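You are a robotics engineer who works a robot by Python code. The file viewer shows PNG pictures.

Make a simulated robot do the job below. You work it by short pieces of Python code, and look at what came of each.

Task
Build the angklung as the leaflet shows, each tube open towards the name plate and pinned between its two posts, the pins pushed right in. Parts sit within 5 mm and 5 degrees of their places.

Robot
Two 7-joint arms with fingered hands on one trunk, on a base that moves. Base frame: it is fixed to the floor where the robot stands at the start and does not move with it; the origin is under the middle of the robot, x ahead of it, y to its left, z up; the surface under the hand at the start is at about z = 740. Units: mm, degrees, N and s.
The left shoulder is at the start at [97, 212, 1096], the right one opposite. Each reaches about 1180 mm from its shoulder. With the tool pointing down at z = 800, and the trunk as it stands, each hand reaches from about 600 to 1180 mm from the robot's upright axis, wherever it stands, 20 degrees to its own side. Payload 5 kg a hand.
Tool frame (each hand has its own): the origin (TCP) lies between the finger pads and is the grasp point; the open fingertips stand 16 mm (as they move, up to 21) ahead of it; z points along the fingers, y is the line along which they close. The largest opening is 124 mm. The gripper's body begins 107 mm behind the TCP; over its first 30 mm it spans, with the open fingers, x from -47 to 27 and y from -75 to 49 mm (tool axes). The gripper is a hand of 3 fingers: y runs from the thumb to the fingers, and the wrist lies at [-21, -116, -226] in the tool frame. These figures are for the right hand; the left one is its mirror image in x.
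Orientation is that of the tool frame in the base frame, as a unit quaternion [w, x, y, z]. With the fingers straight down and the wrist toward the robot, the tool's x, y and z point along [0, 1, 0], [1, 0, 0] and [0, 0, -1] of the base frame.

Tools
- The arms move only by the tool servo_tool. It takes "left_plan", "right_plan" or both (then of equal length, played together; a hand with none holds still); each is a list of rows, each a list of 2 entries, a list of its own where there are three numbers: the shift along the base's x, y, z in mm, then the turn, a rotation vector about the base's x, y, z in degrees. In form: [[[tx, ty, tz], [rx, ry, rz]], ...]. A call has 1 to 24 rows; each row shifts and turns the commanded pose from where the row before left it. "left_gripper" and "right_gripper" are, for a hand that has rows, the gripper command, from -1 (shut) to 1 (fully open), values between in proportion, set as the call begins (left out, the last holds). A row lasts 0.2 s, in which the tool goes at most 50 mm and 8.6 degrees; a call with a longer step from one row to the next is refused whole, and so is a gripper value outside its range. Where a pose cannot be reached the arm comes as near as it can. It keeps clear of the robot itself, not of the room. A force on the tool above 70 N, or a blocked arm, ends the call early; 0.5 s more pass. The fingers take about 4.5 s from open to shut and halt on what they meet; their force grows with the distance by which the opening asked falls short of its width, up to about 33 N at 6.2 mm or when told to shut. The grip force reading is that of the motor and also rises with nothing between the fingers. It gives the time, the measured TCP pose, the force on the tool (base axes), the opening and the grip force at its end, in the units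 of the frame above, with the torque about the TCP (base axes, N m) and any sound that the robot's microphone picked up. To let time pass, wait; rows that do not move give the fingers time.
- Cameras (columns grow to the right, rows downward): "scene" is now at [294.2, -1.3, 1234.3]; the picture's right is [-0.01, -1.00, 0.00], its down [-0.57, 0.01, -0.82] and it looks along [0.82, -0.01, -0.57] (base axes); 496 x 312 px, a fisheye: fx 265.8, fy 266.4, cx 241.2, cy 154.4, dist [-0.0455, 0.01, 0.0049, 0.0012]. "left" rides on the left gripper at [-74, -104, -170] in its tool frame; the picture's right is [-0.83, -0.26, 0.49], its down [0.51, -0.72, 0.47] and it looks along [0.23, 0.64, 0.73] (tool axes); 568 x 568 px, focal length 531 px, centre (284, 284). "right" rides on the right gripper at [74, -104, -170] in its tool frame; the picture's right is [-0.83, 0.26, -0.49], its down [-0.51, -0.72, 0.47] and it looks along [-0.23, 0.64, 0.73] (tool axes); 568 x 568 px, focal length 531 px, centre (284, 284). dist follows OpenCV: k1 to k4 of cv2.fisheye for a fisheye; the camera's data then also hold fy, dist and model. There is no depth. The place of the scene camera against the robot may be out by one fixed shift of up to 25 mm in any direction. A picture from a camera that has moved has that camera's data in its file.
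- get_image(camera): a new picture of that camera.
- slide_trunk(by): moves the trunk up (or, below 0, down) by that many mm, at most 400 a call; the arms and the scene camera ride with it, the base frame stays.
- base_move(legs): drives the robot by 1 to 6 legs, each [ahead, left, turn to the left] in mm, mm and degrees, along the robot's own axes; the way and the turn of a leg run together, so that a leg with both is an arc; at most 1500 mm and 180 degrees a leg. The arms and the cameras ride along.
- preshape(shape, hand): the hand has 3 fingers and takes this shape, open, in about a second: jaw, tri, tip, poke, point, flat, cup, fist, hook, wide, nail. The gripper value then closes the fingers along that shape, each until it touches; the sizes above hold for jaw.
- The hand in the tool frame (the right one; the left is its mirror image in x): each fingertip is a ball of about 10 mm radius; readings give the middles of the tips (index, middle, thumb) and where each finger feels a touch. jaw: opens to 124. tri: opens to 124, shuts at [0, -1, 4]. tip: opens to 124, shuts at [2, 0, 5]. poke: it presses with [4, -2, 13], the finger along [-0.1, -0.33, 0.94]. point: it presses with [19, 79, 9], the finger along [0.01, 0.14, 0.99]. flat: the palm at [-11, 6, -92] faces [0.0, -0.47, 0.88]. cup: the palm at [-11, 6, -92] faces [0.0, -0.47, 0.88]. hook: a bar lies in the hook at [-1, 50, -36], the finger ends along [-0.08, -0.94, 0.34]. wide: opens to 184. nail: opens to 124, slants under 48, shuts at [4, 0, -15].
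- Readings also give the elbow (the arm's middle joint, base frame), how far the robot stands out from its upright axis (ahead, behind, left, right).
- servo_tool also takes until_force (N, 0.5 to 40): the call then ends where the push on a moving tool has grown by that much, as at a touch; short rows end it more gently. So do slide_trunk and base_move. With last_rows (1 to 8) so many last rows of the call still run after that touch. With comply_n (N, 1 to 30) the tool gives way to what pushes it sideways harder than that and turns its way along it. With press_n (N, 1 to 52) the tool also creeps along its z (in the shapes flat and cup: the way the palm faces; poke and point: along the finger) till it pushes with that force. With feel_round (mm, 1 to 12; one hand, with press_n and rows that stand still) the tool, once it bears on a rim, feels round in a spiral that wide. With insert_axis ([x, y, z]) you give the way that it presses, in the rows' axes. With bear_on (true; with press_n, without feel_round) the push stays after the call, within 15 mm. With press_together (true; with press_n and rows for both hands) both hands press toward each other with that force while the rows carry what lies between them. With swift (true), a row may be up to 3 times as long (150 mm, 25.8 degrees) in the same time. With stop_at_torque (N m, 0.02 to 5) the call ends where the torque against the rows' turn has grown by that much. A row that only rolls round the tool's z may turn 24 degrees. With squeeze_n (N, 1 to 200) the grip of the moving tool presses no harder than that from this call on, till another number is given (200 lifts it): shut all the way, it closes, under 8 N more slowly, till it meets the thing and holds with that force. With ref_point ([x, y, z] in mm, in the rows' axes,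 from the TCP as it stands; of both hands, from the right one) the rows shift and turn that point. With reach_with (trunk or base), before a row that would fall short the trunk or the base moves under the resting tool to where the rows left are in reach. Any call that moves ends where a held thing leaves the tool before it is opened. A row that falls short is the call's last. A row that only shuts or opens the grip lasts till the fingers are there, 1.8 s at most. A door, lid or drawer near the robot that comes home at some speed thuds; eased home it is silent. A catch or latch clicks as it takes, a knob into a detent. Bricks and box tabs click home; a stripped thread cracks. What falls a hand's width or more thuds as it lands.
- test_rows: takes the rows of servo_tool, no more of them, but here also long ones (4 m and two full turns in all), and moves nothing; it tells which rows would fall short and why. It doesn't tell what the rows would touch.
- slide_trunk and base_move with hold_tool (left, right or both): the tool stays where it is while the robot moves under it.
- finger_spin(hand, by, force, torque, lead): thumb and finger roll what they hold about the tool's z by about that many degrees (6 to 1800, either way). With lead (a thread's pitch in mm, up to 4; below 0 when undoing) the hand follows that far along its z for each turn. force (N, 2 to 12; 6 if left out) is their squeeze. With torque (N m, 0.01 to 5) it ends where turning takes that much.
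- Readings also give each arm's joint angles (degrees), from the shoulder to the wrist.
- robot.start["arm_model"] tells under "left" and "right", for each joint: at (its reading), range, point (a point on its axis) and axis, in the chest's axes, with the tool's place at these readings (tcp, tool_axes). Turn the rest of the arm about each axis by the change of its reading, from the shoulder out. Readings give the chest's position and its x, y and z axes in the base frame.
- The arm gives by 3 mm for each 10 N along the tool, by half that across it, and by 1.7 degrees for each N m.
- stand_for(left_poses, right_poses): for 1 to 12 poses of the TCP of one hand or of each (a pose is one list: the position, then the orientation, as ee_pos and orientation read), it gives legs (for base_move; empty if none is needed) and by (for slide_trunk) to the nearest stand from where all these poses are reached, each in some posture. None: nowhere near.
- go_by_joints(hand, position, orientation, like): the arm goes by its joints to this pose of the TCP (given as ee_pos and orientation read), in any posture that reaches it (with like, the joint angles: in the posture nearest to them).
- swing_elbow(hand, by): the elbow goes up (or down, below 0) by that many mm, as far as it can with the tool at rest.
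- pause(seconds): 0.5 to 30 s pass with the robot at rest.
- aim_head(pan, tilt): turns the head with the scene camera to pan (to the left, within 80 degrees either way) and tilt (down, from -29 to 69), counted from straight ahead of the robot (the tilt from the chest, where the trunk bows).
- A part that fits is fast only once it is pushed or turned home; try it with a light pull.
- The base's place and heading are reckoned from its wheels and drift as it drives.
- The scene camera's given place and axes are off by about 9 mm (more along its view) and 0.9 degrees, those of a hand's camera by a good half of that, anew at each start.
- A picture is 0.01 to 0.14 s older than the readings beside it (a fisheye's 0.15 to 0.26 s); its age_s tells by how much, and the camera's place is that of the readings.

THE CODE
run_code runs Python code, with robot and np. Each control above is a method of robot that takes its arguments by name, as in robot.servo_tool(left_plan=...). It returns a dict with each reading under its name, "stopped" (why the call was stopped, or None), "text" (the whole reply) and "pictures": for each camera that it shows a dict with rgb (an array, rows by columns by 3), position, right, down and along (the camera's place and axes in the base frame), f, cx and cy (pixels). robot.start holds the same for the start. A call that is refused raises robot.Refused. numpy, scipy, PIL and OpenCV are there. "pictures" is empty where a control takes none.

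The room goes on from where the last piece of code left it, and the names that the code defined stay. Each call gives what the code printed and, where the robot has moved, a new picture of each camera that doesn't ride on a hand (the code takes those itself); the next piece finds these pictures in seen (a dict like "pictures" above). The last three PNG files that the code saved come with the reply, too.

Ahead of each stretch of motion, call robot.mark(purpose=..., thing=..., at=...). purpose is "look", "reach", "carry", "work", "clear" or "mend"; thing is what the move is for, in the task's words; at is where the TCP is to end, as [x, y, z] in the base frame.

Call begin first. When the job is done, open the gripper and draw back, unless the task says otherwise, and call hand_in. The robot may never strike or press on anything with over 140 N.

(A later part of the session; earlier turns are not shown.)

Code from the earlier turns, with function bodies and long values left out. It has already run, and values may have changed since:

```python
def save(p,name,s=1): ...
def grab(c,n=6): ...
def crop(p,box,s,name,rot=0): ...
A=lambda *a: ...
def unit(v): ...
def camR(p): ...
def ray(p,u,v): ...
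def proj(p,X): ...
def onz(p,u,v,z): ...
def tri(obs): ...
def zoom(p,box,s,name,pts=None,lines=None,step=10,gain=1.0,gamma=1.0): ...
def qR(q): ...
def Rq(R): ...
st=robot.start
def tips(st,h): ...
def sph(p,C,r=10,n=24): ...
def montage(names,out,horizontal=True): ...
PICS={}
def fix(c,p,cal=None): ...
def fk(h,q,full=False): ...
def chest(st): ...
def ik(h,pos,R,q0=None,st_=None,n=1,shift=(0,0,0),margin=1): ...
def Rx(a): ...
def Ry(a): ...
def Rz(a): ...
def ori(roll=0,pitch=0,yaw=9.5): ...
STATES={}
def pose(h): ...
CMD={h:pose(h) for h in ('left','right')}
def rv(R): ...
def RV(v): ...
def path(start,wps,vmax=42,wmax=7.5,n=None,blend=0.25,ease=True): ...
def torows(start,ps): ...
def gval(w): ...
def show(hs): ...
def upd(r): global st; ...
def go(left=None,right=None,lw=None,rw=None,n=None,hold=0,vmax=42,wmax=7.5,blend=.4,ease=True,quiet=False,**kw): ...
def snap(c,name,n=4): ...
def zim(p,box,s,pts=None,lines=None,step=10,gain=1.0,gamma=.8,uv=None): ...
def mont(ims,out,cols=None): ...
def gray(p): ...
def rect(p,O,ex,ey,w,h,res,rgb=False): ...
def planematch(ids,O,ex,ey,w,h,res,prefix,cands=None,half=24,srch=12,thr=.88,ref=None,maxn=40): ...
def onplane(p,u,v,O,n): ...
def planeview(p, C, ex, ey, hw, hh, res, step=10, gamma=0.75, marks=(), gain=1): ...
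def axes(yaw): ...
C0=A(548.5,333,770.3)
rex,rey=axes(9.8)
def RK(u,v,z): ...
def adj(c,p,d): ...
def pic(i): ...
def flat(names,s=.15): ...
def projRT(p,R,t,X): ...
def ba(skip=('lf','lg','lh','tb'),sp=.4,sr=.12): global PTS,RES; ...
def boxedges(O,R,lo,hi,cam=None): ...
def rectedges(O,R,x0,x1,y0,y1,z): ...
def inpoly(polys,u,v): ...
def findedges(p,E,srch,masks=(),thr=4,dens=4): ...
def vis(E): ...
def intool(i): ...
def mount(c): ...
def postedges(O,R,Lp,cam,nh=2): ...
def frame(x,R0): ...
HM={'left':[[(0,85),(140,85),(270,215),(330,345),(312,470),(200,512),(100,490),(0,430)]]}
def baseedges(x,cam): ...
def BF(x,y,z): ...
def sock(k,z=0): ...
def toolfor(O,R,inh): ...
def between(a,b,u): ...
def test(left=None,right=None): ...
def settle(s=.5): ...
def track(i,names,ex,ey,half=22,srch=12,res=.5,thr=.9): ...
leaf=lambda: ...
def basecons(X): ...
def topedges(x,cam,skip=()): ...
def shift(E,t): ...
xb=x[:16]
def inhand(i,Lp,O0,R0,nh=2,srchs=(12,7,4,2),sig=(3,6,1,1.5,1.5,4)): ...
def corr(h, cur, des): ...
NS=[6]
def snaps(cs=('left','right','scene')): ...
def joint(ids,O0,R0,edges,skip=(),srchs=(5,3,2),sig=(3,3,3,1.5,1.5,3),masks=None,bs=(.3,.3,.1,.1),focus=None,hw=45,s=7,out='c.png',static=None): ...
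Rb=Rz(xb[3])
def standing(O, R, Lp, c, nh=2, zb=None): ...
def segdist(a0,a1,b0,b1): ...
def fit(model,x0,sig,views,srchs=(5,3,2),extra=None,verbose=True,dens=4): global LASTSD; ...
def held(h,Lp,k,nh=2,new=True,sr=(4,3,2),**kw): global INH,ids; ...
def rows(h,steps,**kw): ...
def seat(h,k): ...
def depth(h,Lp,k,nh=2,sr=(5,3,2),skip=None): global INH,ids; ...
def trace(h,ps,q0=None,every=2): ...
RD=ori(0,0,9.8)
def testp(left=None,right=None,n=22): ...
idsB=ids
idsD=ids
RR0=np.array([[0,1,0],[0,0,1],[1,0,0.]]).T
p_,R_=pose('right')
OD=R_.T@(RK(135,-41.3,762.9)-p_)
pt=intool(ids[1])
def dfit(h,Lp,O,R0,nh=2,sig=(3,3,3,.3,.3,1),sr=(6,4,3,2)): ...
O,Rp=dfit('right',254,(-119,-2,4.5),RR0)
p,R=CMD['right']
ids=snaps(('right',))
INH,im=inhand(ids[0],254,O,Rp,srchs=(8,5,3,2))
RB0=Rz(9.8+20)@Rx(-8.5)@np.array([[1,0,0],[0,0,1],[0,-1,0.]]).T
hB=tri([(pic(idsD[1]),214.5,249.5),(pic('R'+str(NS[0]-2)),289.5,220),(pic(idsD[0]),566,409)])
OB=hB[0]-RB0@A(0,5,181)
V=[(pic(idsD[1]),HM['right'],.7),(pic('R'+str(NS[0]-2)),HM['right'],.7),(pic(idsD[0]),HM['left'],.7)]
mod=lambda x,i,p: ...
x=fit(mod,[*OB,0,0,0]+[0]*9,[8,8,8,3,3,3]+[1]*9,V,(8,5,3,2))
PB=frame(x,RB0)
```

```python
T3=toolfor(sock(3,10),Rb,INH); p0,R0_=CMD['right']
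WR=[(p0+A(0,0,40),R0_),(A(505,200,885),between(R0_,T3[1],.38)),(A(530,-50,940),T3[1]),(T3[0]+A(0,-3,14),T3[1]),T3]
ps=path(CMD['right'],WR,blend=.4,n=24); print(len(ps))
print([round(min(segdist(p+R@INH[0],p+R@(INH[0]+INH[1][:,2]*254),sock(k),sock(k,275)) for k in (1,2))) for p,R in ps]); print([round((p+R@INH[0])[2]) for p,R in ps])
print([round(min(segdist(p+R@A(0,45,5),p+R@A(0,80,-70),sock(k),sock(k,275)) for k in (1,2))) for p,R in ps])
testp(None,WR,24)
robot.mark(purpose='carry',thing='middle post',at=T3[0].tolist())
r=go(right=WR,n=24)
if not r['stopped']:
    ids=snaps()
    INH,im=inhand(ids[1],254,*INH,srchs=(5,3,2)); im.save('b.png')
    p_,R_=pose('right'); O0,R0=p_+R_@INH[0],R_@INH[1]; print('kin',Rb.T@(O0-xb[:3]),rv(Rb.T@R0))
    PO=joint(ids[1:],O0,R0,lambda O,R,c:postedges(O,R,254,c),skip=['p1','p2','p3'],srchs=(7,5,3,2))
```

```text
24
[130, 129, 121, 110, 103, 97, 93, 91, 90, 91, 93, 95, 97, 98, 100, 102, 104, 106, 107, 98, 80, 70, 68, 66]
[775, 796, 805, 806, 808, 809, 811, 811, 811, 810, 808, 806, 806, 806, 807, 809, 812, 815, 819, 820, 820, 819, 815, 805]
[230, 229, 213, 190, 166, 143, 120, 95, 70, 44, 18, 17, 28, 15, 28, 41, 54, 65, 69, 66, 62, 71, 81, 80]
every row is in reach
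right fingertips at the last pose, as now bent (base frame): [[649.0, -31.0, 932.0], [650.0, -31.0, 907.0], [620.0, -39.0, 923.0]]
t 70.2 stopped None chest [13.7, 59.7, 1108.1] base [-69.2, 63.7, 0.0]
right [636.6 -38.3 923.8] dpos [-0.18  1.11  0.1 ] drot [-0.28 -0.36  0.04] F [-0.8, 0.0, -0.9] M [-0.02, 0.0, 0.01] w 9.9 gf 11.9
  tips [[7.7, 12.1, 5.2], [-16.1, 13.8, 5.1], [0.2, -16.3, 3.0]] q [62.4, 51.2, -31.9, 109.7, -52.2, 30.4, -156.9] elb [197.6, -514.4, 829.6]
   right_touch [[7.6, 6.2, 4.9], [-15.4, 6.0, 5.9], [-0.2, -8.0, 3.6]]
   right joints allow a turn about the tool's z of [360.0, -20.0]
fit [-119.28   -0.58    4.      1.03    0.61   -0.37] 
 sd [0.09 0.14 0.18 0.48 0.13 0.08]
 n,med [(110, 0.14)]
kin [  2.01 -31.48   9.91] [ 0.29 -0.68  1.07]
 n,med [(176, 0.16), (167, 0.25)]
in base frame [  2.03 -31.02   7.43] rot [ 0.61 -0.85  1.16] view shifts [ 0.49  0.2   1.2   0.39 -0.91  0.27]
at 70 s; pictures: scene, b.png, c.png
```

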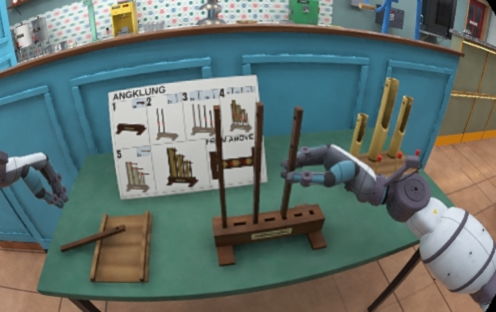

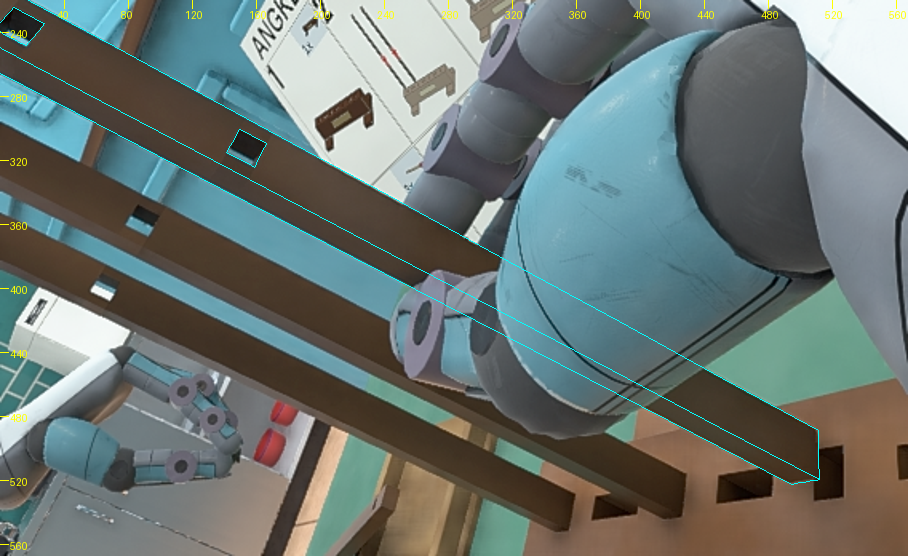

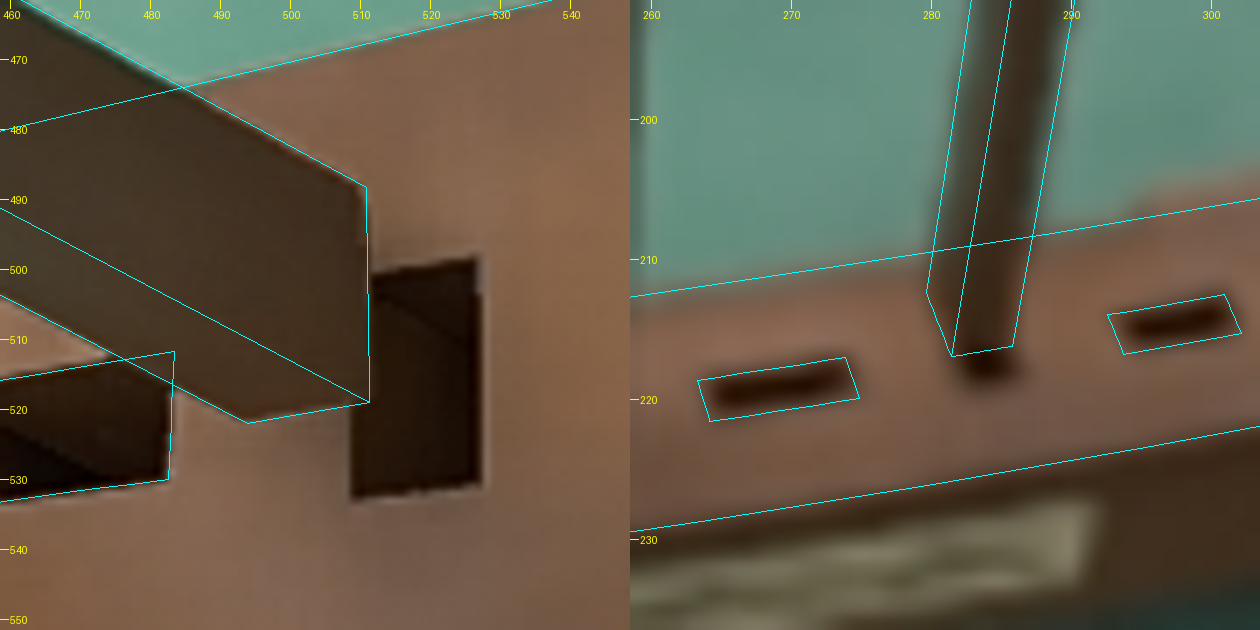

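```python
def fitbase(ids,skip,update=False,sig=(3,3,.3,.5)):
    V=[(pic(i),HM.get(PICS[i][0],[]),.7) for i in ids]
    def mod(x,i,p):
        b=np.array(xb); b[:4]+=x[:4]; return shift(topedges(b,None,skip),x[4+3*i:7+3*i])
    x=fit(mod,np.zeros(4+3*len(ids)),list(sig)+[.7]*(3*len(ids)),V,(6,4,3,2),verbose=False); print('base shift',x)
    if update: xb[:4]+=x[:4]
    return x
fitbase(ids[1:],['p1','p2','p3']); fitbase(idsB,['p1','p2'])
PO=joint(ids[1:],O0,R0,lambda O,R,c:postedges(O,R,254,c),skip=['p1','p2'],srchs=(7,5,3,2))
des=(sock(3,4.2),Rb); T=corr('right',PO,des)
r=go(right=[T],n=3,hold=1)
def held2(h,Lp,nh=2,new=True,sr=(4,3,2),use=(1,2),**kw):
    global INH,ids
    if new: ids=snaps()
    i=ids[0 if h=='left' else 1]
    INH,im=inhand(i,Lp,*INH,nh=nh,srchs=sr); im.save('b.png')
    p_,R_=pose(h); O0,R0=p_+R_@INH[0],R_@INH[1]; print('kin',Rb.T@(O0-xb[:3]),rv(Rb.T@R0))
    return joint([ids[k] for k in use],O0,R0,lambda O,R,c:postedges(O,R,Lp,c,nh),**kw)
PO=held2('right',254,skip=['p1','p2','p3'])
```

```text
n,med [(66, 0.15), (85, 0.14)]
base shift [ 0.51 -0.42  0.2  -0.04  0.09  0.63  0.95 -0.06 -0.65  0.13]
 n,med [(126, 0.16), (21, 0.08), (81, 0.18)]
base shift [ 0.98 -1.05  0.1  -0.25 -0.54 -0.36 -0.78  1.    1.03  1.52 -0.41 -0.73 -0.21]
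 n,med [(195, 0.18), (170, 0.25)]
in base frame [  2.07 -30.93   7.37] rot [ 0.61 -0.85  1.16] view shifts [ 0.47  0.12  1.26  0.4  -0.98  0.31]
t 71.1 stopped None chest [13.6, 59.7, 1108.1] base [-69.1, 63.8, 0.0]
right [636.9 -38.7 920. ] dpos [ 0.33  1.57 -0.56] drot [ 0.04 -0.33 -0.06] F [0.3, -0.3, -1.0] M [0.03, 0.01, -0.02] w 9.9 gf 11.5
  tips [[7.7, 12.1, 5.2], [-16.1, 13.8, 5.1], [0.2, -16.3, 3.0]] q [62.4, 52.3, -32.9, 110.8, -53.4, 28.3, -155.2] elb [194.3, -518.3, 835.1]
   right_touch [[8.2, 6.0, 5.3], [-16.1, 5.7, 4.8], [0.7, -8.2, 3.4]]
   right joints allow a turn about the tool's z of [360.0, -20.0]
fit [-119.34   -0.62    4.09    0.13    0.1    -0.02] 
 sd [0.08 0.12 0.17 0.45 0.12 0.07]
 n,med [(115, 0.14)]
kin [  0.58 -32.4    6.04] [ 0.1   0.13 -0.07]
 n,med [(186, 0.19), (169, 0.25)]
in base frame [ -0.06 -32.18   5.06] rot [ 0.34 -0.08 -0.07] view shifts [ 1.56 -0.47  0.85  0.23 -1.14  0.12]
at 71 s; pictures: scene, b.png, c.png
```

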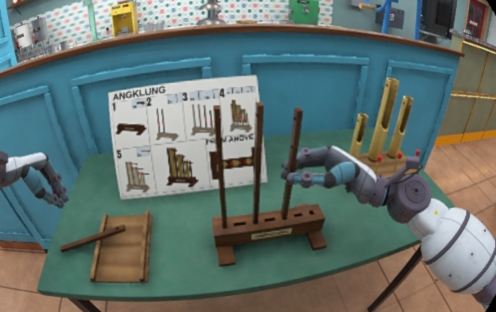

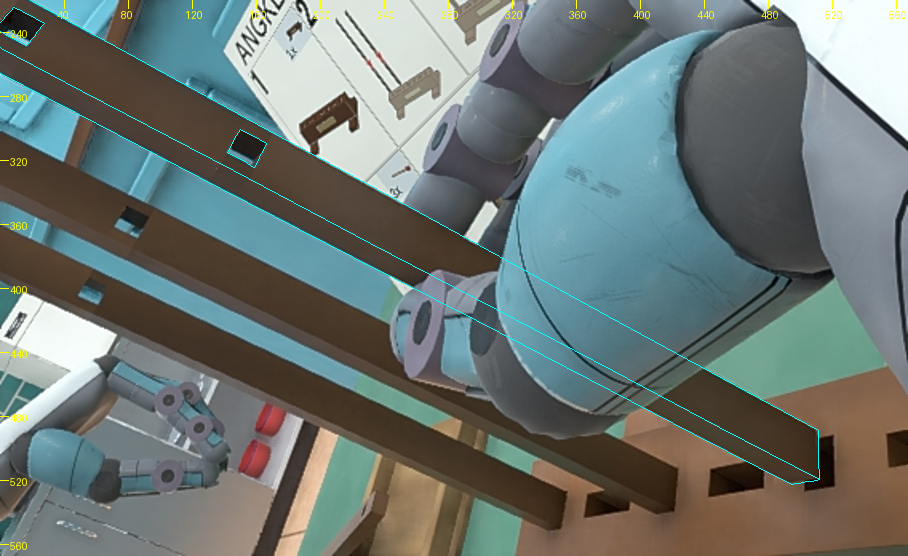

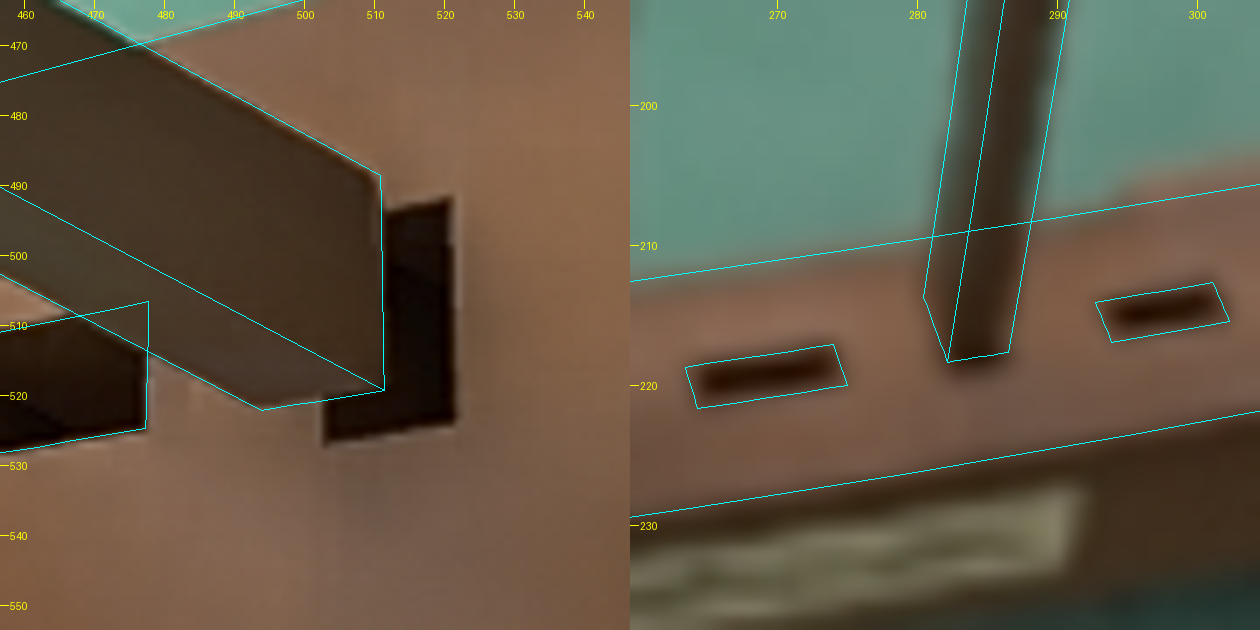

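```python
d=sock(3,3)-PO[0]; d[2]=0
r=rows('right',[d+A(0,0,-1),A(0,0,-1.2),A(0,0,-1),A(0,0,-1),A(0,0,-1.2),A(0,0,-1.5),A(0,0,-1.5)],until_force=2.5)
PO=held2('right',254,skip=['p1','p2','p3'])
```

```text
t 72.6 stopped stopped in row 5 (right hand): the force on the tool changed by as much as was asked; the commanded pose now lies on the row's line, as far along as the tool got chest [13.6, 59.7, 1108.1] base [-69.1, 63.8, 0.0]
right [637.7 -41.4 916.2] dpos [ 0.93 -0.31  4.04] drot [ 0.04 -0.33 -0.06] F [-0.3, 0.6, 0.5] M [0.0, -0.01, 0.01] w 9.9 gf 11.9
  tips [[7.7, 12.1, 5.2], [-16.1, 13.8, 5.1], [0.2, -16.3, 3.0]] q [62.2, 52.1, -32.6, 110.4, -53.3, 28.7, -155.5] elb [193.1, -517.4, 834.2]
   right_touch [[8.4, 5.5, 5.0], [-15.8, 6.1, 5.0], [0.3, -8.0, 3.2]]
   right joints allow a turn about the tool's z of [360.0, -20.0]
   stopped in row 5 (right hand) the force on the tool changed by as much as was asked; the commanded pose now lies on the row's line, as far along as the tool got
fit [-119.03   -1.72    2.05   -0.     -0.73    0.37] 
 sd [0.1  0.15 0.19 0.44 0.14 0.09]
 n,med [(114, 0.14)]
kin [ -0.18 -37.24   2.57] [-0.63  0.5  -0.07]
 n,med [(124, 0.27), (169, 0.33)]
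in base frame [  0.36 -34.96   2.25] rot [-0.12 -0.7  -2.  ] view shifts [ 2.3  -1.95  0.72  0.15  0.13  0.09]
at 73 s; pictures: scene, b.png, c.png
```

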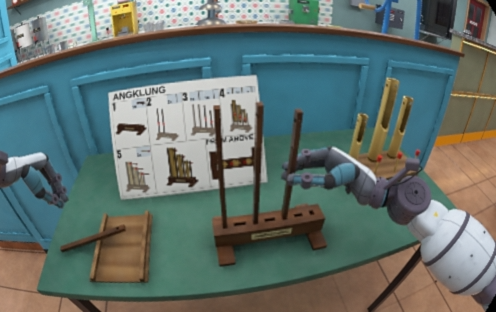

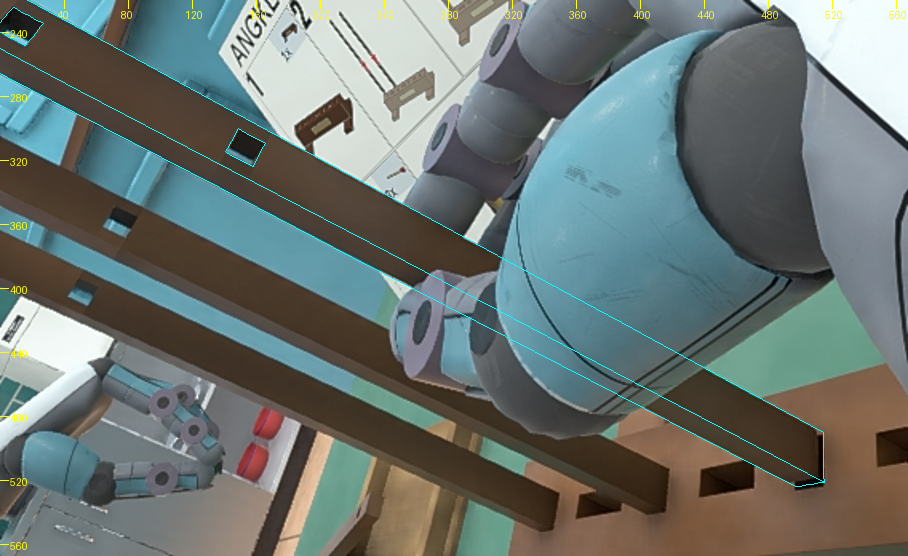

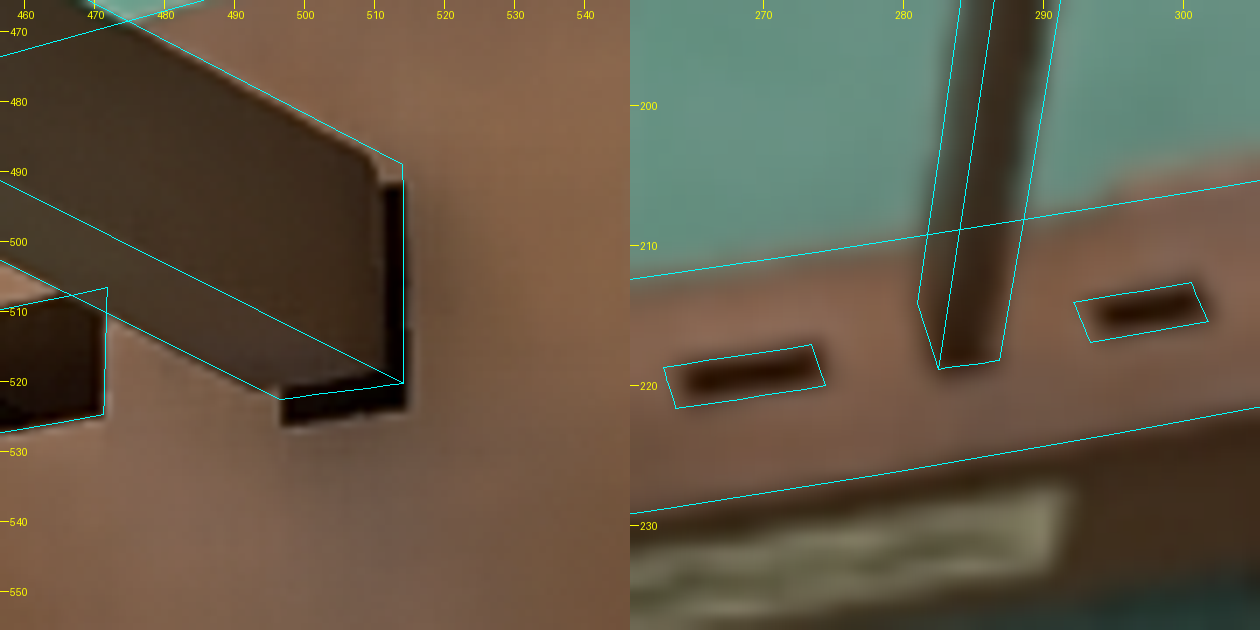

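```python
pr=pic(ids[1])
def tob(X): return Rb.T@(X-xb[:3])
F=np.array([tob(onz(pr,*uv,xb[2]+2.1)) for uv in [(510.3,488.5),(511,519),(493.5,522)]])-[[7,-5,0],[-7,-5,0],[-7,5,0]]
K=np.array([tob(onz(pr,*uv,xb[2])) for uv in [(514.3,491.3),(514.7,524),(496.3,526.5)]])-[[7.3,-5.2,0],[-7.3,-5.2,0],[-7.3,5.2,0]]
print(F,K,(F-K).mean(0))
```

```text
[[  3.41 -34.72   2.1 ]
 [  3.44 -34.77   2.1 ]
 [  3.47 -34.69   2.1 ]] [[  2.56 -34.9    0.  ]
 [  2.32 -34.68   0.  ]
 [  2.56 -34.55   0.  ]] [ 0.96 -0.02  2.1 ]
at 73 s; pictures: none, as the robot has not moved
```

```python
r=rows('right',[Rb@A(-1.2,0,0.3),A(0,0,-.6),A(0,0,-1),A(0,0,-1),A(0,0,-1.5),A(0,0,-1.5)],until_force=2.5)
if not r['stopped'] and st['right_wrist_force'][2]<1.5:
    robot.mark(purpose='work',thing='middle post',at=(CMD['right'][0]+A(0,0,-32)).tolist())
    r=rows('right',[A(0,0,-3)]+[A(0,0,-4.8)]*5+[A(0,0,-2)]*7,until_force=5)
PO=depth('right',254,3,skip=['p1','p2','p3'])
```

```text
t 74.0 stopped stopped in row 4 (right hand): the force on the tool changed by as much as was asked; the commanded pose now lies on the row's line, as far along as the tool got chest [13.5, 59.7, 1108.1] base [-69.2, 63.8, 0.0]
right [636.9 -41.8 917.7] dpos [ 0.38 -0.2   6.8 ] drot [ 0.04 -0.33 -0.06] F [-0.4, -0.1, 1.4] M [-0.01, -0.01, -0.01] w 9.8 gf 11.6
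  tips [[8.4, 13.5, 5.4], [-16.1, 13.8, 5.1], [0.2, -16.3, 3.0]] q [61.9, 52.2, -32.3, 110.5, -53.2, 28.8, -155.6] elb [190.5, -517.2, 833.4]
   right_touch [[8.8, 5.8, 5.4], [-16.2, 6.1, 5.1], [0.6, -8.1, 3.9]]
   right joints allow a turn about the tool's z of [360.0, -20.0]
   stopped in row 4 (right hand) the force on the tool changed by as much as was asked; the commanded pose now lies on the row's line, as far along as the tool got
fit [-119.     -0.6     2.68   -0.07    0.26   -0.51] 
 sd [0.1  0.15 0.18 0.52 0.14 0.09]
 n,med [(105, 0.16)]
 n,med [(1, 0.0), (174, 0.15), (159, 0.23)]
in base frame [  1.59 -32.14   3.15] rot [ 0.85 -0.8   0.09] view shifts [-0.   -0.   -0.    1.55 -0.37  0.97  0.28 -1.26  0.06]
at 74 s; pictures: scene, c.png
```

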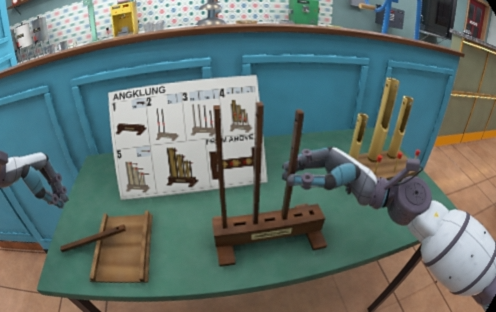

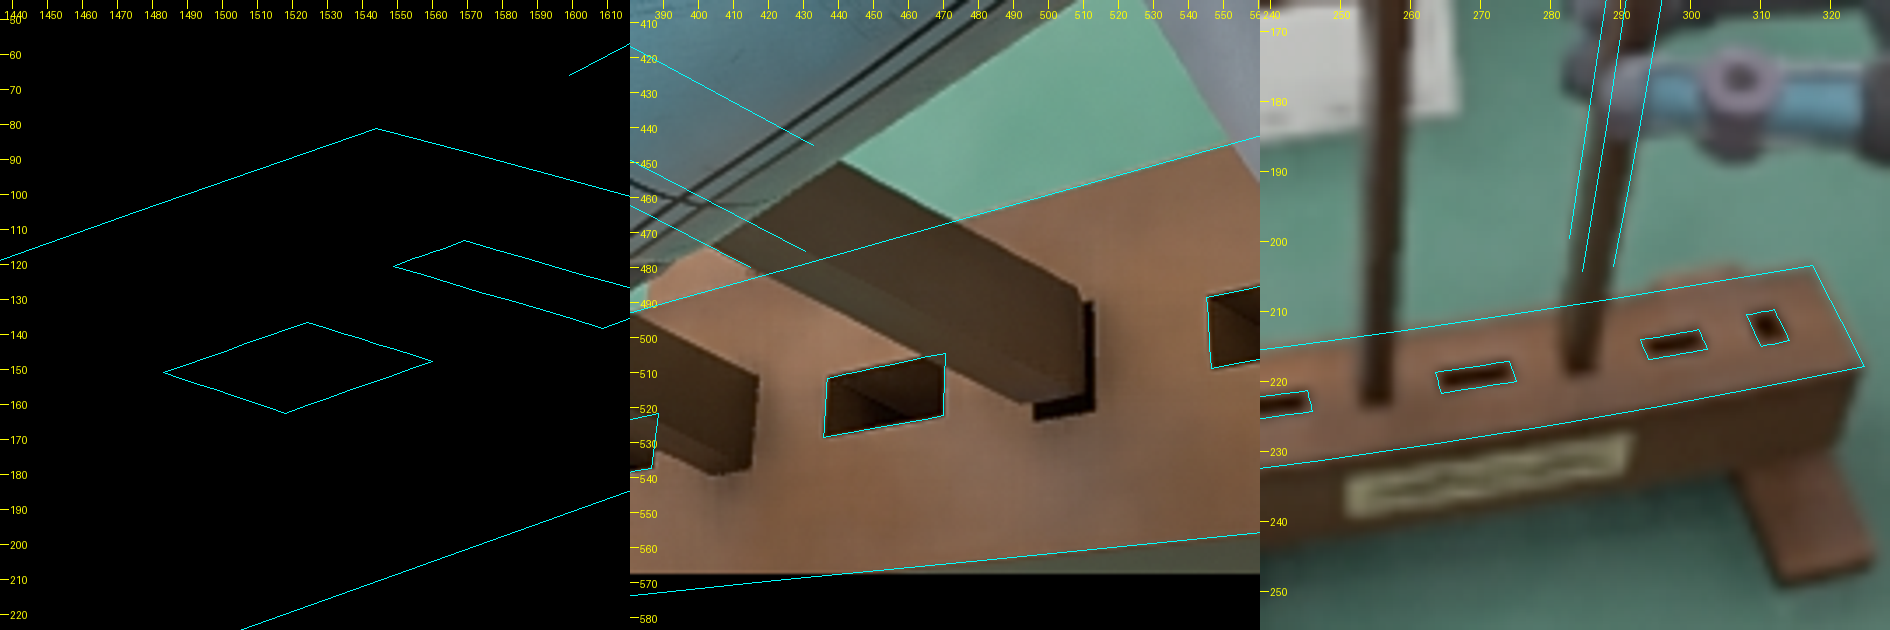

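```python
p,R=CMD['right']
robot.mark(purpose='carry',thing='middle post',at=p.tolist())
r=go(right=[(p+A(0,0,1.8),RV(Rb@A(-.2,.55,0))@R)],n=2,hold=1)
ids=snaps()
INH,im=inhand(ids[1],254,*INH,srchs=(2.5,2,1.5)); im.save('b.png')
p_,R_=pose('right'); O0,R0=p_+R_@INH[0],R_@INH[1]; print('kin',tob(O0),rv(Rb.T@R0))
def viacam(i,inh,skip):
    # held part relative to the base, both taken from the same hand picture
    pt=intool(i); p=pic(i); M=camR(p)@camR(pt).T; O=p['position']+M@(inh[0]-pt['position']); R=M@inh[1]
    x=fit(lambda x,k,p:shift(topedges(xb,None,skip),x),np.zeros(3),[1.5]*3,[(p,HM[PICS[i][0]],.7)],(6,4,2),verbose=False)
    print('via camera',tob(O-x),rv(Rb.T@R),x); return O-x,R
PO=viacam(ids[1],INH,['p1','p2','p3'])
mont([zim(pic(ids[1]),(470,470,540,540),12),zim(pic(ids[2]),(270,200,300,230),28)],'c.png')
```

```text
t 74.7 stopped None chest [13.6, 59.7, 1108.1] base [-69.2, 63.8, 0.0]
right [635.5 -40.7 918.9] dpos [-1.4  1.1 -0.6] drot [-0.3  -0.2   0.06] F [0.4, -0.1, -1.0] M [0.03, 0.0, 0.0] w 9.8 gf 12.1
  tips [[8.4, 13.5, 5.4], [-16.1, 13.8, 5.1], [0.2, -16.3, 3.0]] q [62.8, 52.9, -33.3, 110.8, -53.8, 28.5, -154.0] elb [193.4, -523.4, 839.6]
   right_touch [[9.5, 6.2, 4.8], [-16.4, 6.2, 5.0], [-0.4, -8.1, 3.1]]
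   right joints allow a turn about the tool's z of [360.0, -20.0]
fit [-119.22   -0.8     2.31    0.08   -0.12    0.1 ] 
 sd [0.09 0.13 0.18 0.47 0.13 0.08]
 n,med [(111, 0.18)]
kin [ -2.84 -36.99   5.09] [-1.    0.83  0.06]
 n,med [(83, 0.18)]
via camera [ -2.6  -36.85   4.24] [-0.95  0.86  0.02] [ 1.23 -1.36 -0.31]
at 75 s; pictures: scene, b.png, c.png
```

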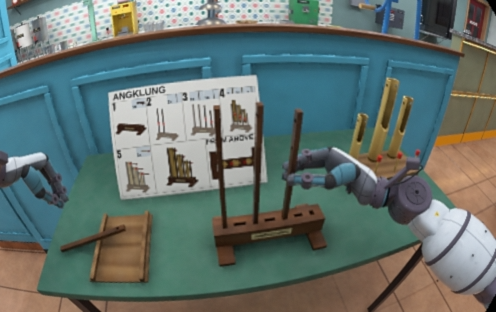

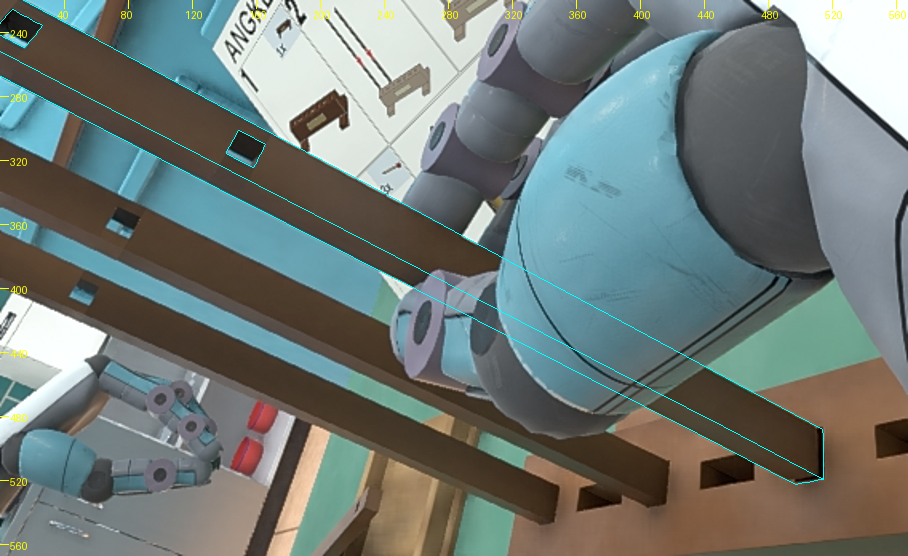

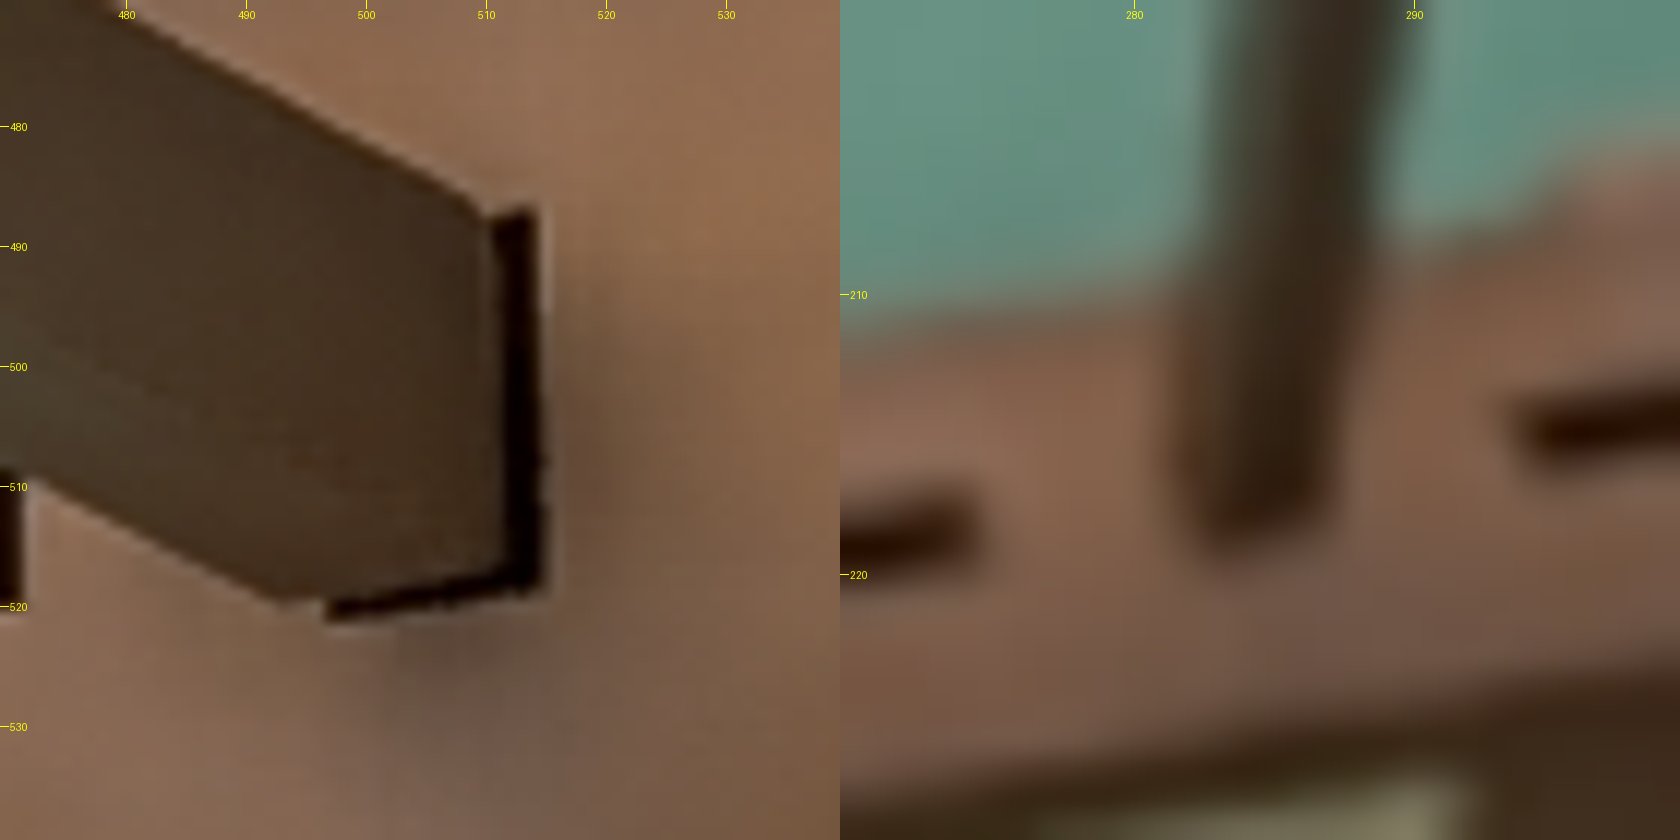

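```python
def inhand2(i,Lp,O0,R0,nh=2,srchs=(4,2.5,1.5),corners=None):
    c=PICS[i][0]; pt=intool(i); T=[np.array(t) for t in STATES[i].get(c+'_touch',[]) if t]
    def mod(x,k,p):
        O,R=frame(x,R0); out=[]
        for a,b,v in postedges(O,R,Lp,p['position'],nh):
            if (a-O)@R[:,2]<1 and (b-O)@R[:,2]<1: out.append((a,b,False))
            elif (a-O)@R[:,2]<1: out.append((a+R[:,2]*4,b,v))
            else: out.append((a,b,v))
        return out
    def ex(x):
        O,R=frame(x,R0); r=[(abs((R.T@(t-O))[0])-7)/.6 for t in T]
        for q,uv in (corners or []): r+=list((proj(pt,O+R@np.array(q,float))-uv)/.25)
        return np.array(r)
    x=fit(mod,[*O0,0,0,0],(3,3,2,1.5,1.5,3),[(pt,HM[c],.7)],srchs,extra=ex)
    return frame(x,R0)
CN=[(7,-5,0),(-7,-5,0),(-7,5,0)]
n=NS[0]; I0=(A(-119.3,-.4,4.05),RV(A(0,.5,0))@INH[1])
for i,cs in [(f'R{n-3}',[(510.7,488.5),(511.3,519.2),(493.7,522)]),(f'R{n-2}',[(510.3,488.5),(511,519),(493.5,522)]),(f'R{n-1}',None),(f'R{n}',[(510.3,486.7),(511.3,517),(493.3,520.2)])]:
    I=inhand2(i,254,*I0,corners=cs and list(zip(CN,cs))); PO=viacam(i,I,['p1','p2','p3'])
INH=I
```

```text
fit [-119.34   -0.54    4.25   -0.03    0.12    0.02] 
 sd [0.08 0.08 0.11 0.36 0.11 0.07]
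 n,med [(103, 0.14)]
 n,med [(74, 0.37)]
via camera [ -0.08 -32.07   5.05] [ 0.1   0.07 -0.05] [ 1.64 -0.73  0.96]
fit [-119.03   -0.62    4.11    0.05   -0.07    0.1 ] 
 sd [0.1  0.08 0.12 0.35 0.13 0.08]
 n,med [(103, 0.11)]
 n,med [(77, 0.24)]
via camera [  0.62 -33.65   2.83] [-0.1   0.27 -0.04] [ 2.57 -1.76  0.43]
fit [-118.99    1.23    5.86    0.17    0.57   -0.66] 
 sd [0.09 0.58 1.04 0.53 0.32 0.19]
 n,med [(93, 0.12)]
 n,med [(81, 0.19)]
via camera [  1.18 -32.65   2.84] [ 0.48 -0.57  0.09] [ 1.6  -0.93  1.3 ]
fit [-119.21    0.3     4.31    0.19    0.07   -0.32] 
 sd [0.08 0.08 0.11 0.37 0.12 0.07]
 n,med [(97, 0.14)]
 n,med [(83, 0.18)]
via camera [ -1.52 -34.85   4.2 ] [-0.37  0.54  0.2 ] [ 1.23 -1.36 -0.31]
at 75 s; pictures: none, as the robot has not moved
```

```python
BIAS=A(.4,.63,-.7)
r=rows('right',[Rb@A(.95,1.0,-.4),A(0,0,0)])
ids=snaps(); PO=viacam(ids[1],INH,['p1','p2','p3']); off=tob(PO[0])+BIAS-tob(sock(3)); print(off)
mont([zim(pic(ids[1]),(470,470,540,540),12,uv=[proj(intool(ids[1]),INH[0]+INH[1]@np.array(q,float)) for q in CN])],'c.png')
```

```text
t 75.2 stopped None chest [13.7, 59.8, 1108.1] base [-69.2, 63.8, 0.0]
right [637.2 -38.8 918.6] dpos [-0.47  1.85 -0.5 ] drot [-0.3  -0.2   0.06] F [0.1, 0.2, -0.2] M [0.0, 0.0, -0.03] w 9.8 gf 12.0
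  tips [[8.4, 13.5, 5.4], [-16.1, 13.8, 5.1], [0.2, -16.3, 3.0]] q [63.1, 52.8, -33.5, 110.7, -54.0, 28.4, -153.8] elb [198.0, -519.7, 840.1]
   right_touch [[9.0, 6.6, 5.3], [-16.5, 5.9, 5.3], [0.0, -8.2, 3.5]]
   right joints allow a turn about the tool's z of [360.0, -20.0]
 n,med [(81, 0.12)]
via camera [ -0.35 -33.84   5.06] [-0.38  0.51  0.28] [ 2.33 -0.97 -0.14]
[ 0.05 -0.2   4.36]
at 75 s; pictures: scene, c.png
```

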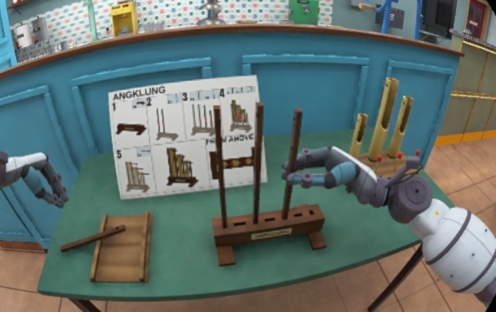

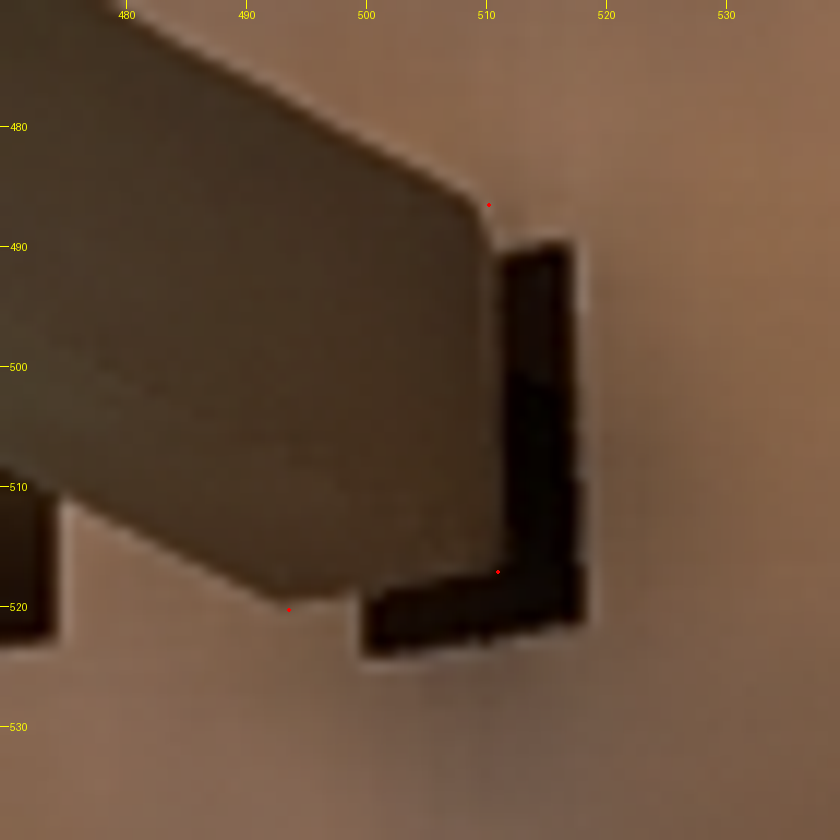

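```python
def enter(h,d,k,Lp,nh=2,first=5):
    r=rows(h,[Rb@A(*d,-1),A(0,0,-1),A(0,0,-1),A(0,0,-1),A(0,0,-1.5),A(0,0,-1.5),A(0,0,-1.5)],until_force=2.5)
    if not r['stopped'] and st[h+'_wrist_force'][2]<1.5:
        robot.mark(purpose='work',thing='post',at=(CMD[h][0]+A(0,0,-32)).tolist())
        r=rows(h,[A(0,0,-3)]+[A(0,0,-4.6)]*5+[A(0,0,-2)]*7,until_force=5)
        return True
    return False
ok=enter('right',(-.3,-.1),3,254)
PO=depth('right',254,3,skip=['p1','p2','p3'])
```

```text
t 76.9 stopped None chest [13.7, 59.7, 1108.1] base [-69.2, 63.8, 0.0]
right [638.1 -39.5 911.9] dpos [0.71 1.3  1.3 ] drot [-0.3  -0.2   0.06] F [-0.5, 0.0, -1.2] M [-0.02, 0.01, -0.01] w 9.8 gf 12.3
  tips [[8.4, 13.5, 5.4], [-16.1, 13.8, 5.1], [0.2, -16.3, 3.0]] q [62.2, 52.3, -33.1, 110.3, -53.8, 28.7, -154.8] elb [191.2, -518.4, 834.6]
   right_touch [[9.0, 5.5, 5.6], [-16.1, 6.9, 4.8], [-0.1, -7.7, 3.7]]
   right joints allow a turn about the tool's z of [360.0, -20.0]
t 79.8 stopped stopped in row 12 (right hand): the force on the tool changed by as much as was asked; the commanded pose now lies on the row's line, as far along as the tool got chest [13.5, 59.7, 1108.1] base [-69.1, 63.8, 0.0]
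right [636.  -39.4 877.4] dpos [-1.39  1.4   6.8 ] drot [-0.3  -0.2   0.06] F [-0.4, 0.1, 1.0] M [0.01, -0.04, -0.01] w 9.7 gf 11.5
  tips [[8.6, 13.8, 4.9], [-14.7, 13.7, 4.1], [1.5, -16.8, 2.4]] q [58.9, 50.1, -31.5, 108.4, -53.5, 30.2, -158.8] elb [182.3, -505.6, 814.7]
   right_touch [[8.4, 5.7, 5.0], [-14.7, 6.3, 5.0], [1.2, -8.0, 3.1]]
   right joints allow a turn about the tool's z of [360.0, -10.0]
   stopped in row 12 (right hand) the force on the tool changed by as much as was asked; the commanded pose now lies on the row's line, as far along as the tool got
fit [-118.06    2.03    6.05    0.29    0.37   -0.54] 
 sd [0.08 0.17 0.45 0.51 0.16 0.09]
 n,med [(89, 0.12)]
 n,med [(1, 0.0), (178, 0.11), (150, 0.22)]
in base frame [  0.38 -32.92 -34.87] rot [0.21 0.08 0.46] view shifts [ 0.    0.   -0.    1.55  0.59  0.99  0.25 -1.17  0.14]
at 80 s; pictures: scene, c.png
```

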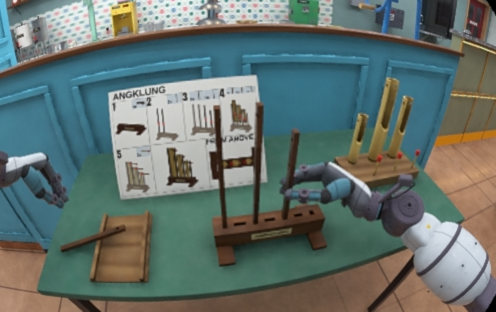

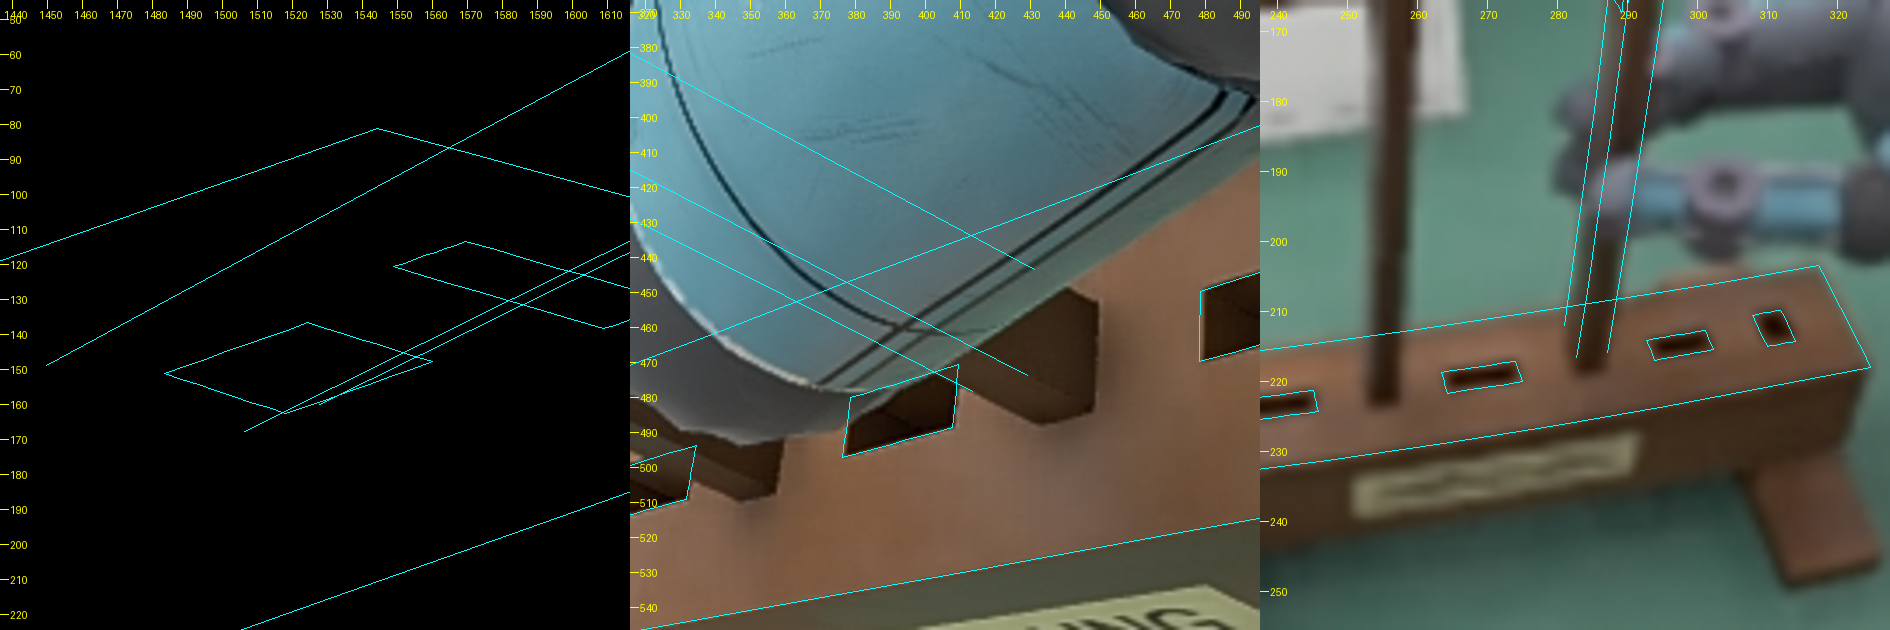

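```python
S=pic(ids[2])
fB=onz(S,61.5,247.5,748); print(fB)
zB=unit(hB[0]-fB); xB=unit(np.cross([0,0,1],zB)); RB0=np.stack([xB,np.cross(zB,xB),zB],1); print(RB0)
OB=hB[0]-RB0@A(0,5,181)
V=[(pic(idsD[1]),HM['right'],.7),(pic(ids[0]),HM['left'],.7),(S,[],.7)]
mod=lambda x,i,p: shift(postedges(*frame(x,RB0),199,p['position'],1),x[6+3*i:9+3*i])
x=fit(mod,[*OB,0,0,0]+[0]*9,[4,4,4,2,2,2]+[1]*9,V,(7,5,3,2))
PB=frame(x,RB0); print(PB)
mont([zim(v[0],(0,0,568,568) if i<2 else (50,200,160,300),1.1 if i<2 else 6,step=40,lines=vis(mod(x,i,v[0]))) for i,v in enumerate(V)],'a.png')
for s in (0,70,80,90,100,120,150,199): X=PB[0]+PB[1][:,2]*s; print(s,X,(X-C0)@rex)
```

```text
[536.62 513.08 748.  ]
[[ 0.92 -0.06  0.38]
 [ 0.38  0.14 -0.91]
 [-0.    0.99  0.15]]
fit [534.36 514.2  745.75  -0.93   1.43  -0.85   0.16  -0.29  -0.49   0.02   0.46   1.02  -0.3   -0.14  -0.35] 
 sd [0.77 0.66 0.93 0.17 0.33 0.08 0.73 0.66 0.8  0.7  0.72 0.83 0.78 0.83 0.83]
 n,med [(141, 0.11), (105, 0.08), (52, 0.14)]
(array([534.36, 514.2 , 745.75]), array([[ 0.93, -0.03,  0.37],
       [ 0.37,  0.15, -0.92],
       [-0.03,  0.99,  0.15]]))
0 [534.36 514.2  745.75] -180.9631197073921
70 [560.31 450.09 756.5 ] -113.36614258543047
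80 [564.02 440.93 758.04] -103.70943156800736
90 [567.73 431.77 759.57] -94.05272055058427
100 [571.44 422.61 761.11] -84.39600953316122
120 [578.85 404.29 764.18] -65.08258749831506
150 [589.98 376.81 768.79] -36.11245444604574
199 [608.15 331.93 776.31] 11.205429539327367
at 80 s; pictures: a.png
```

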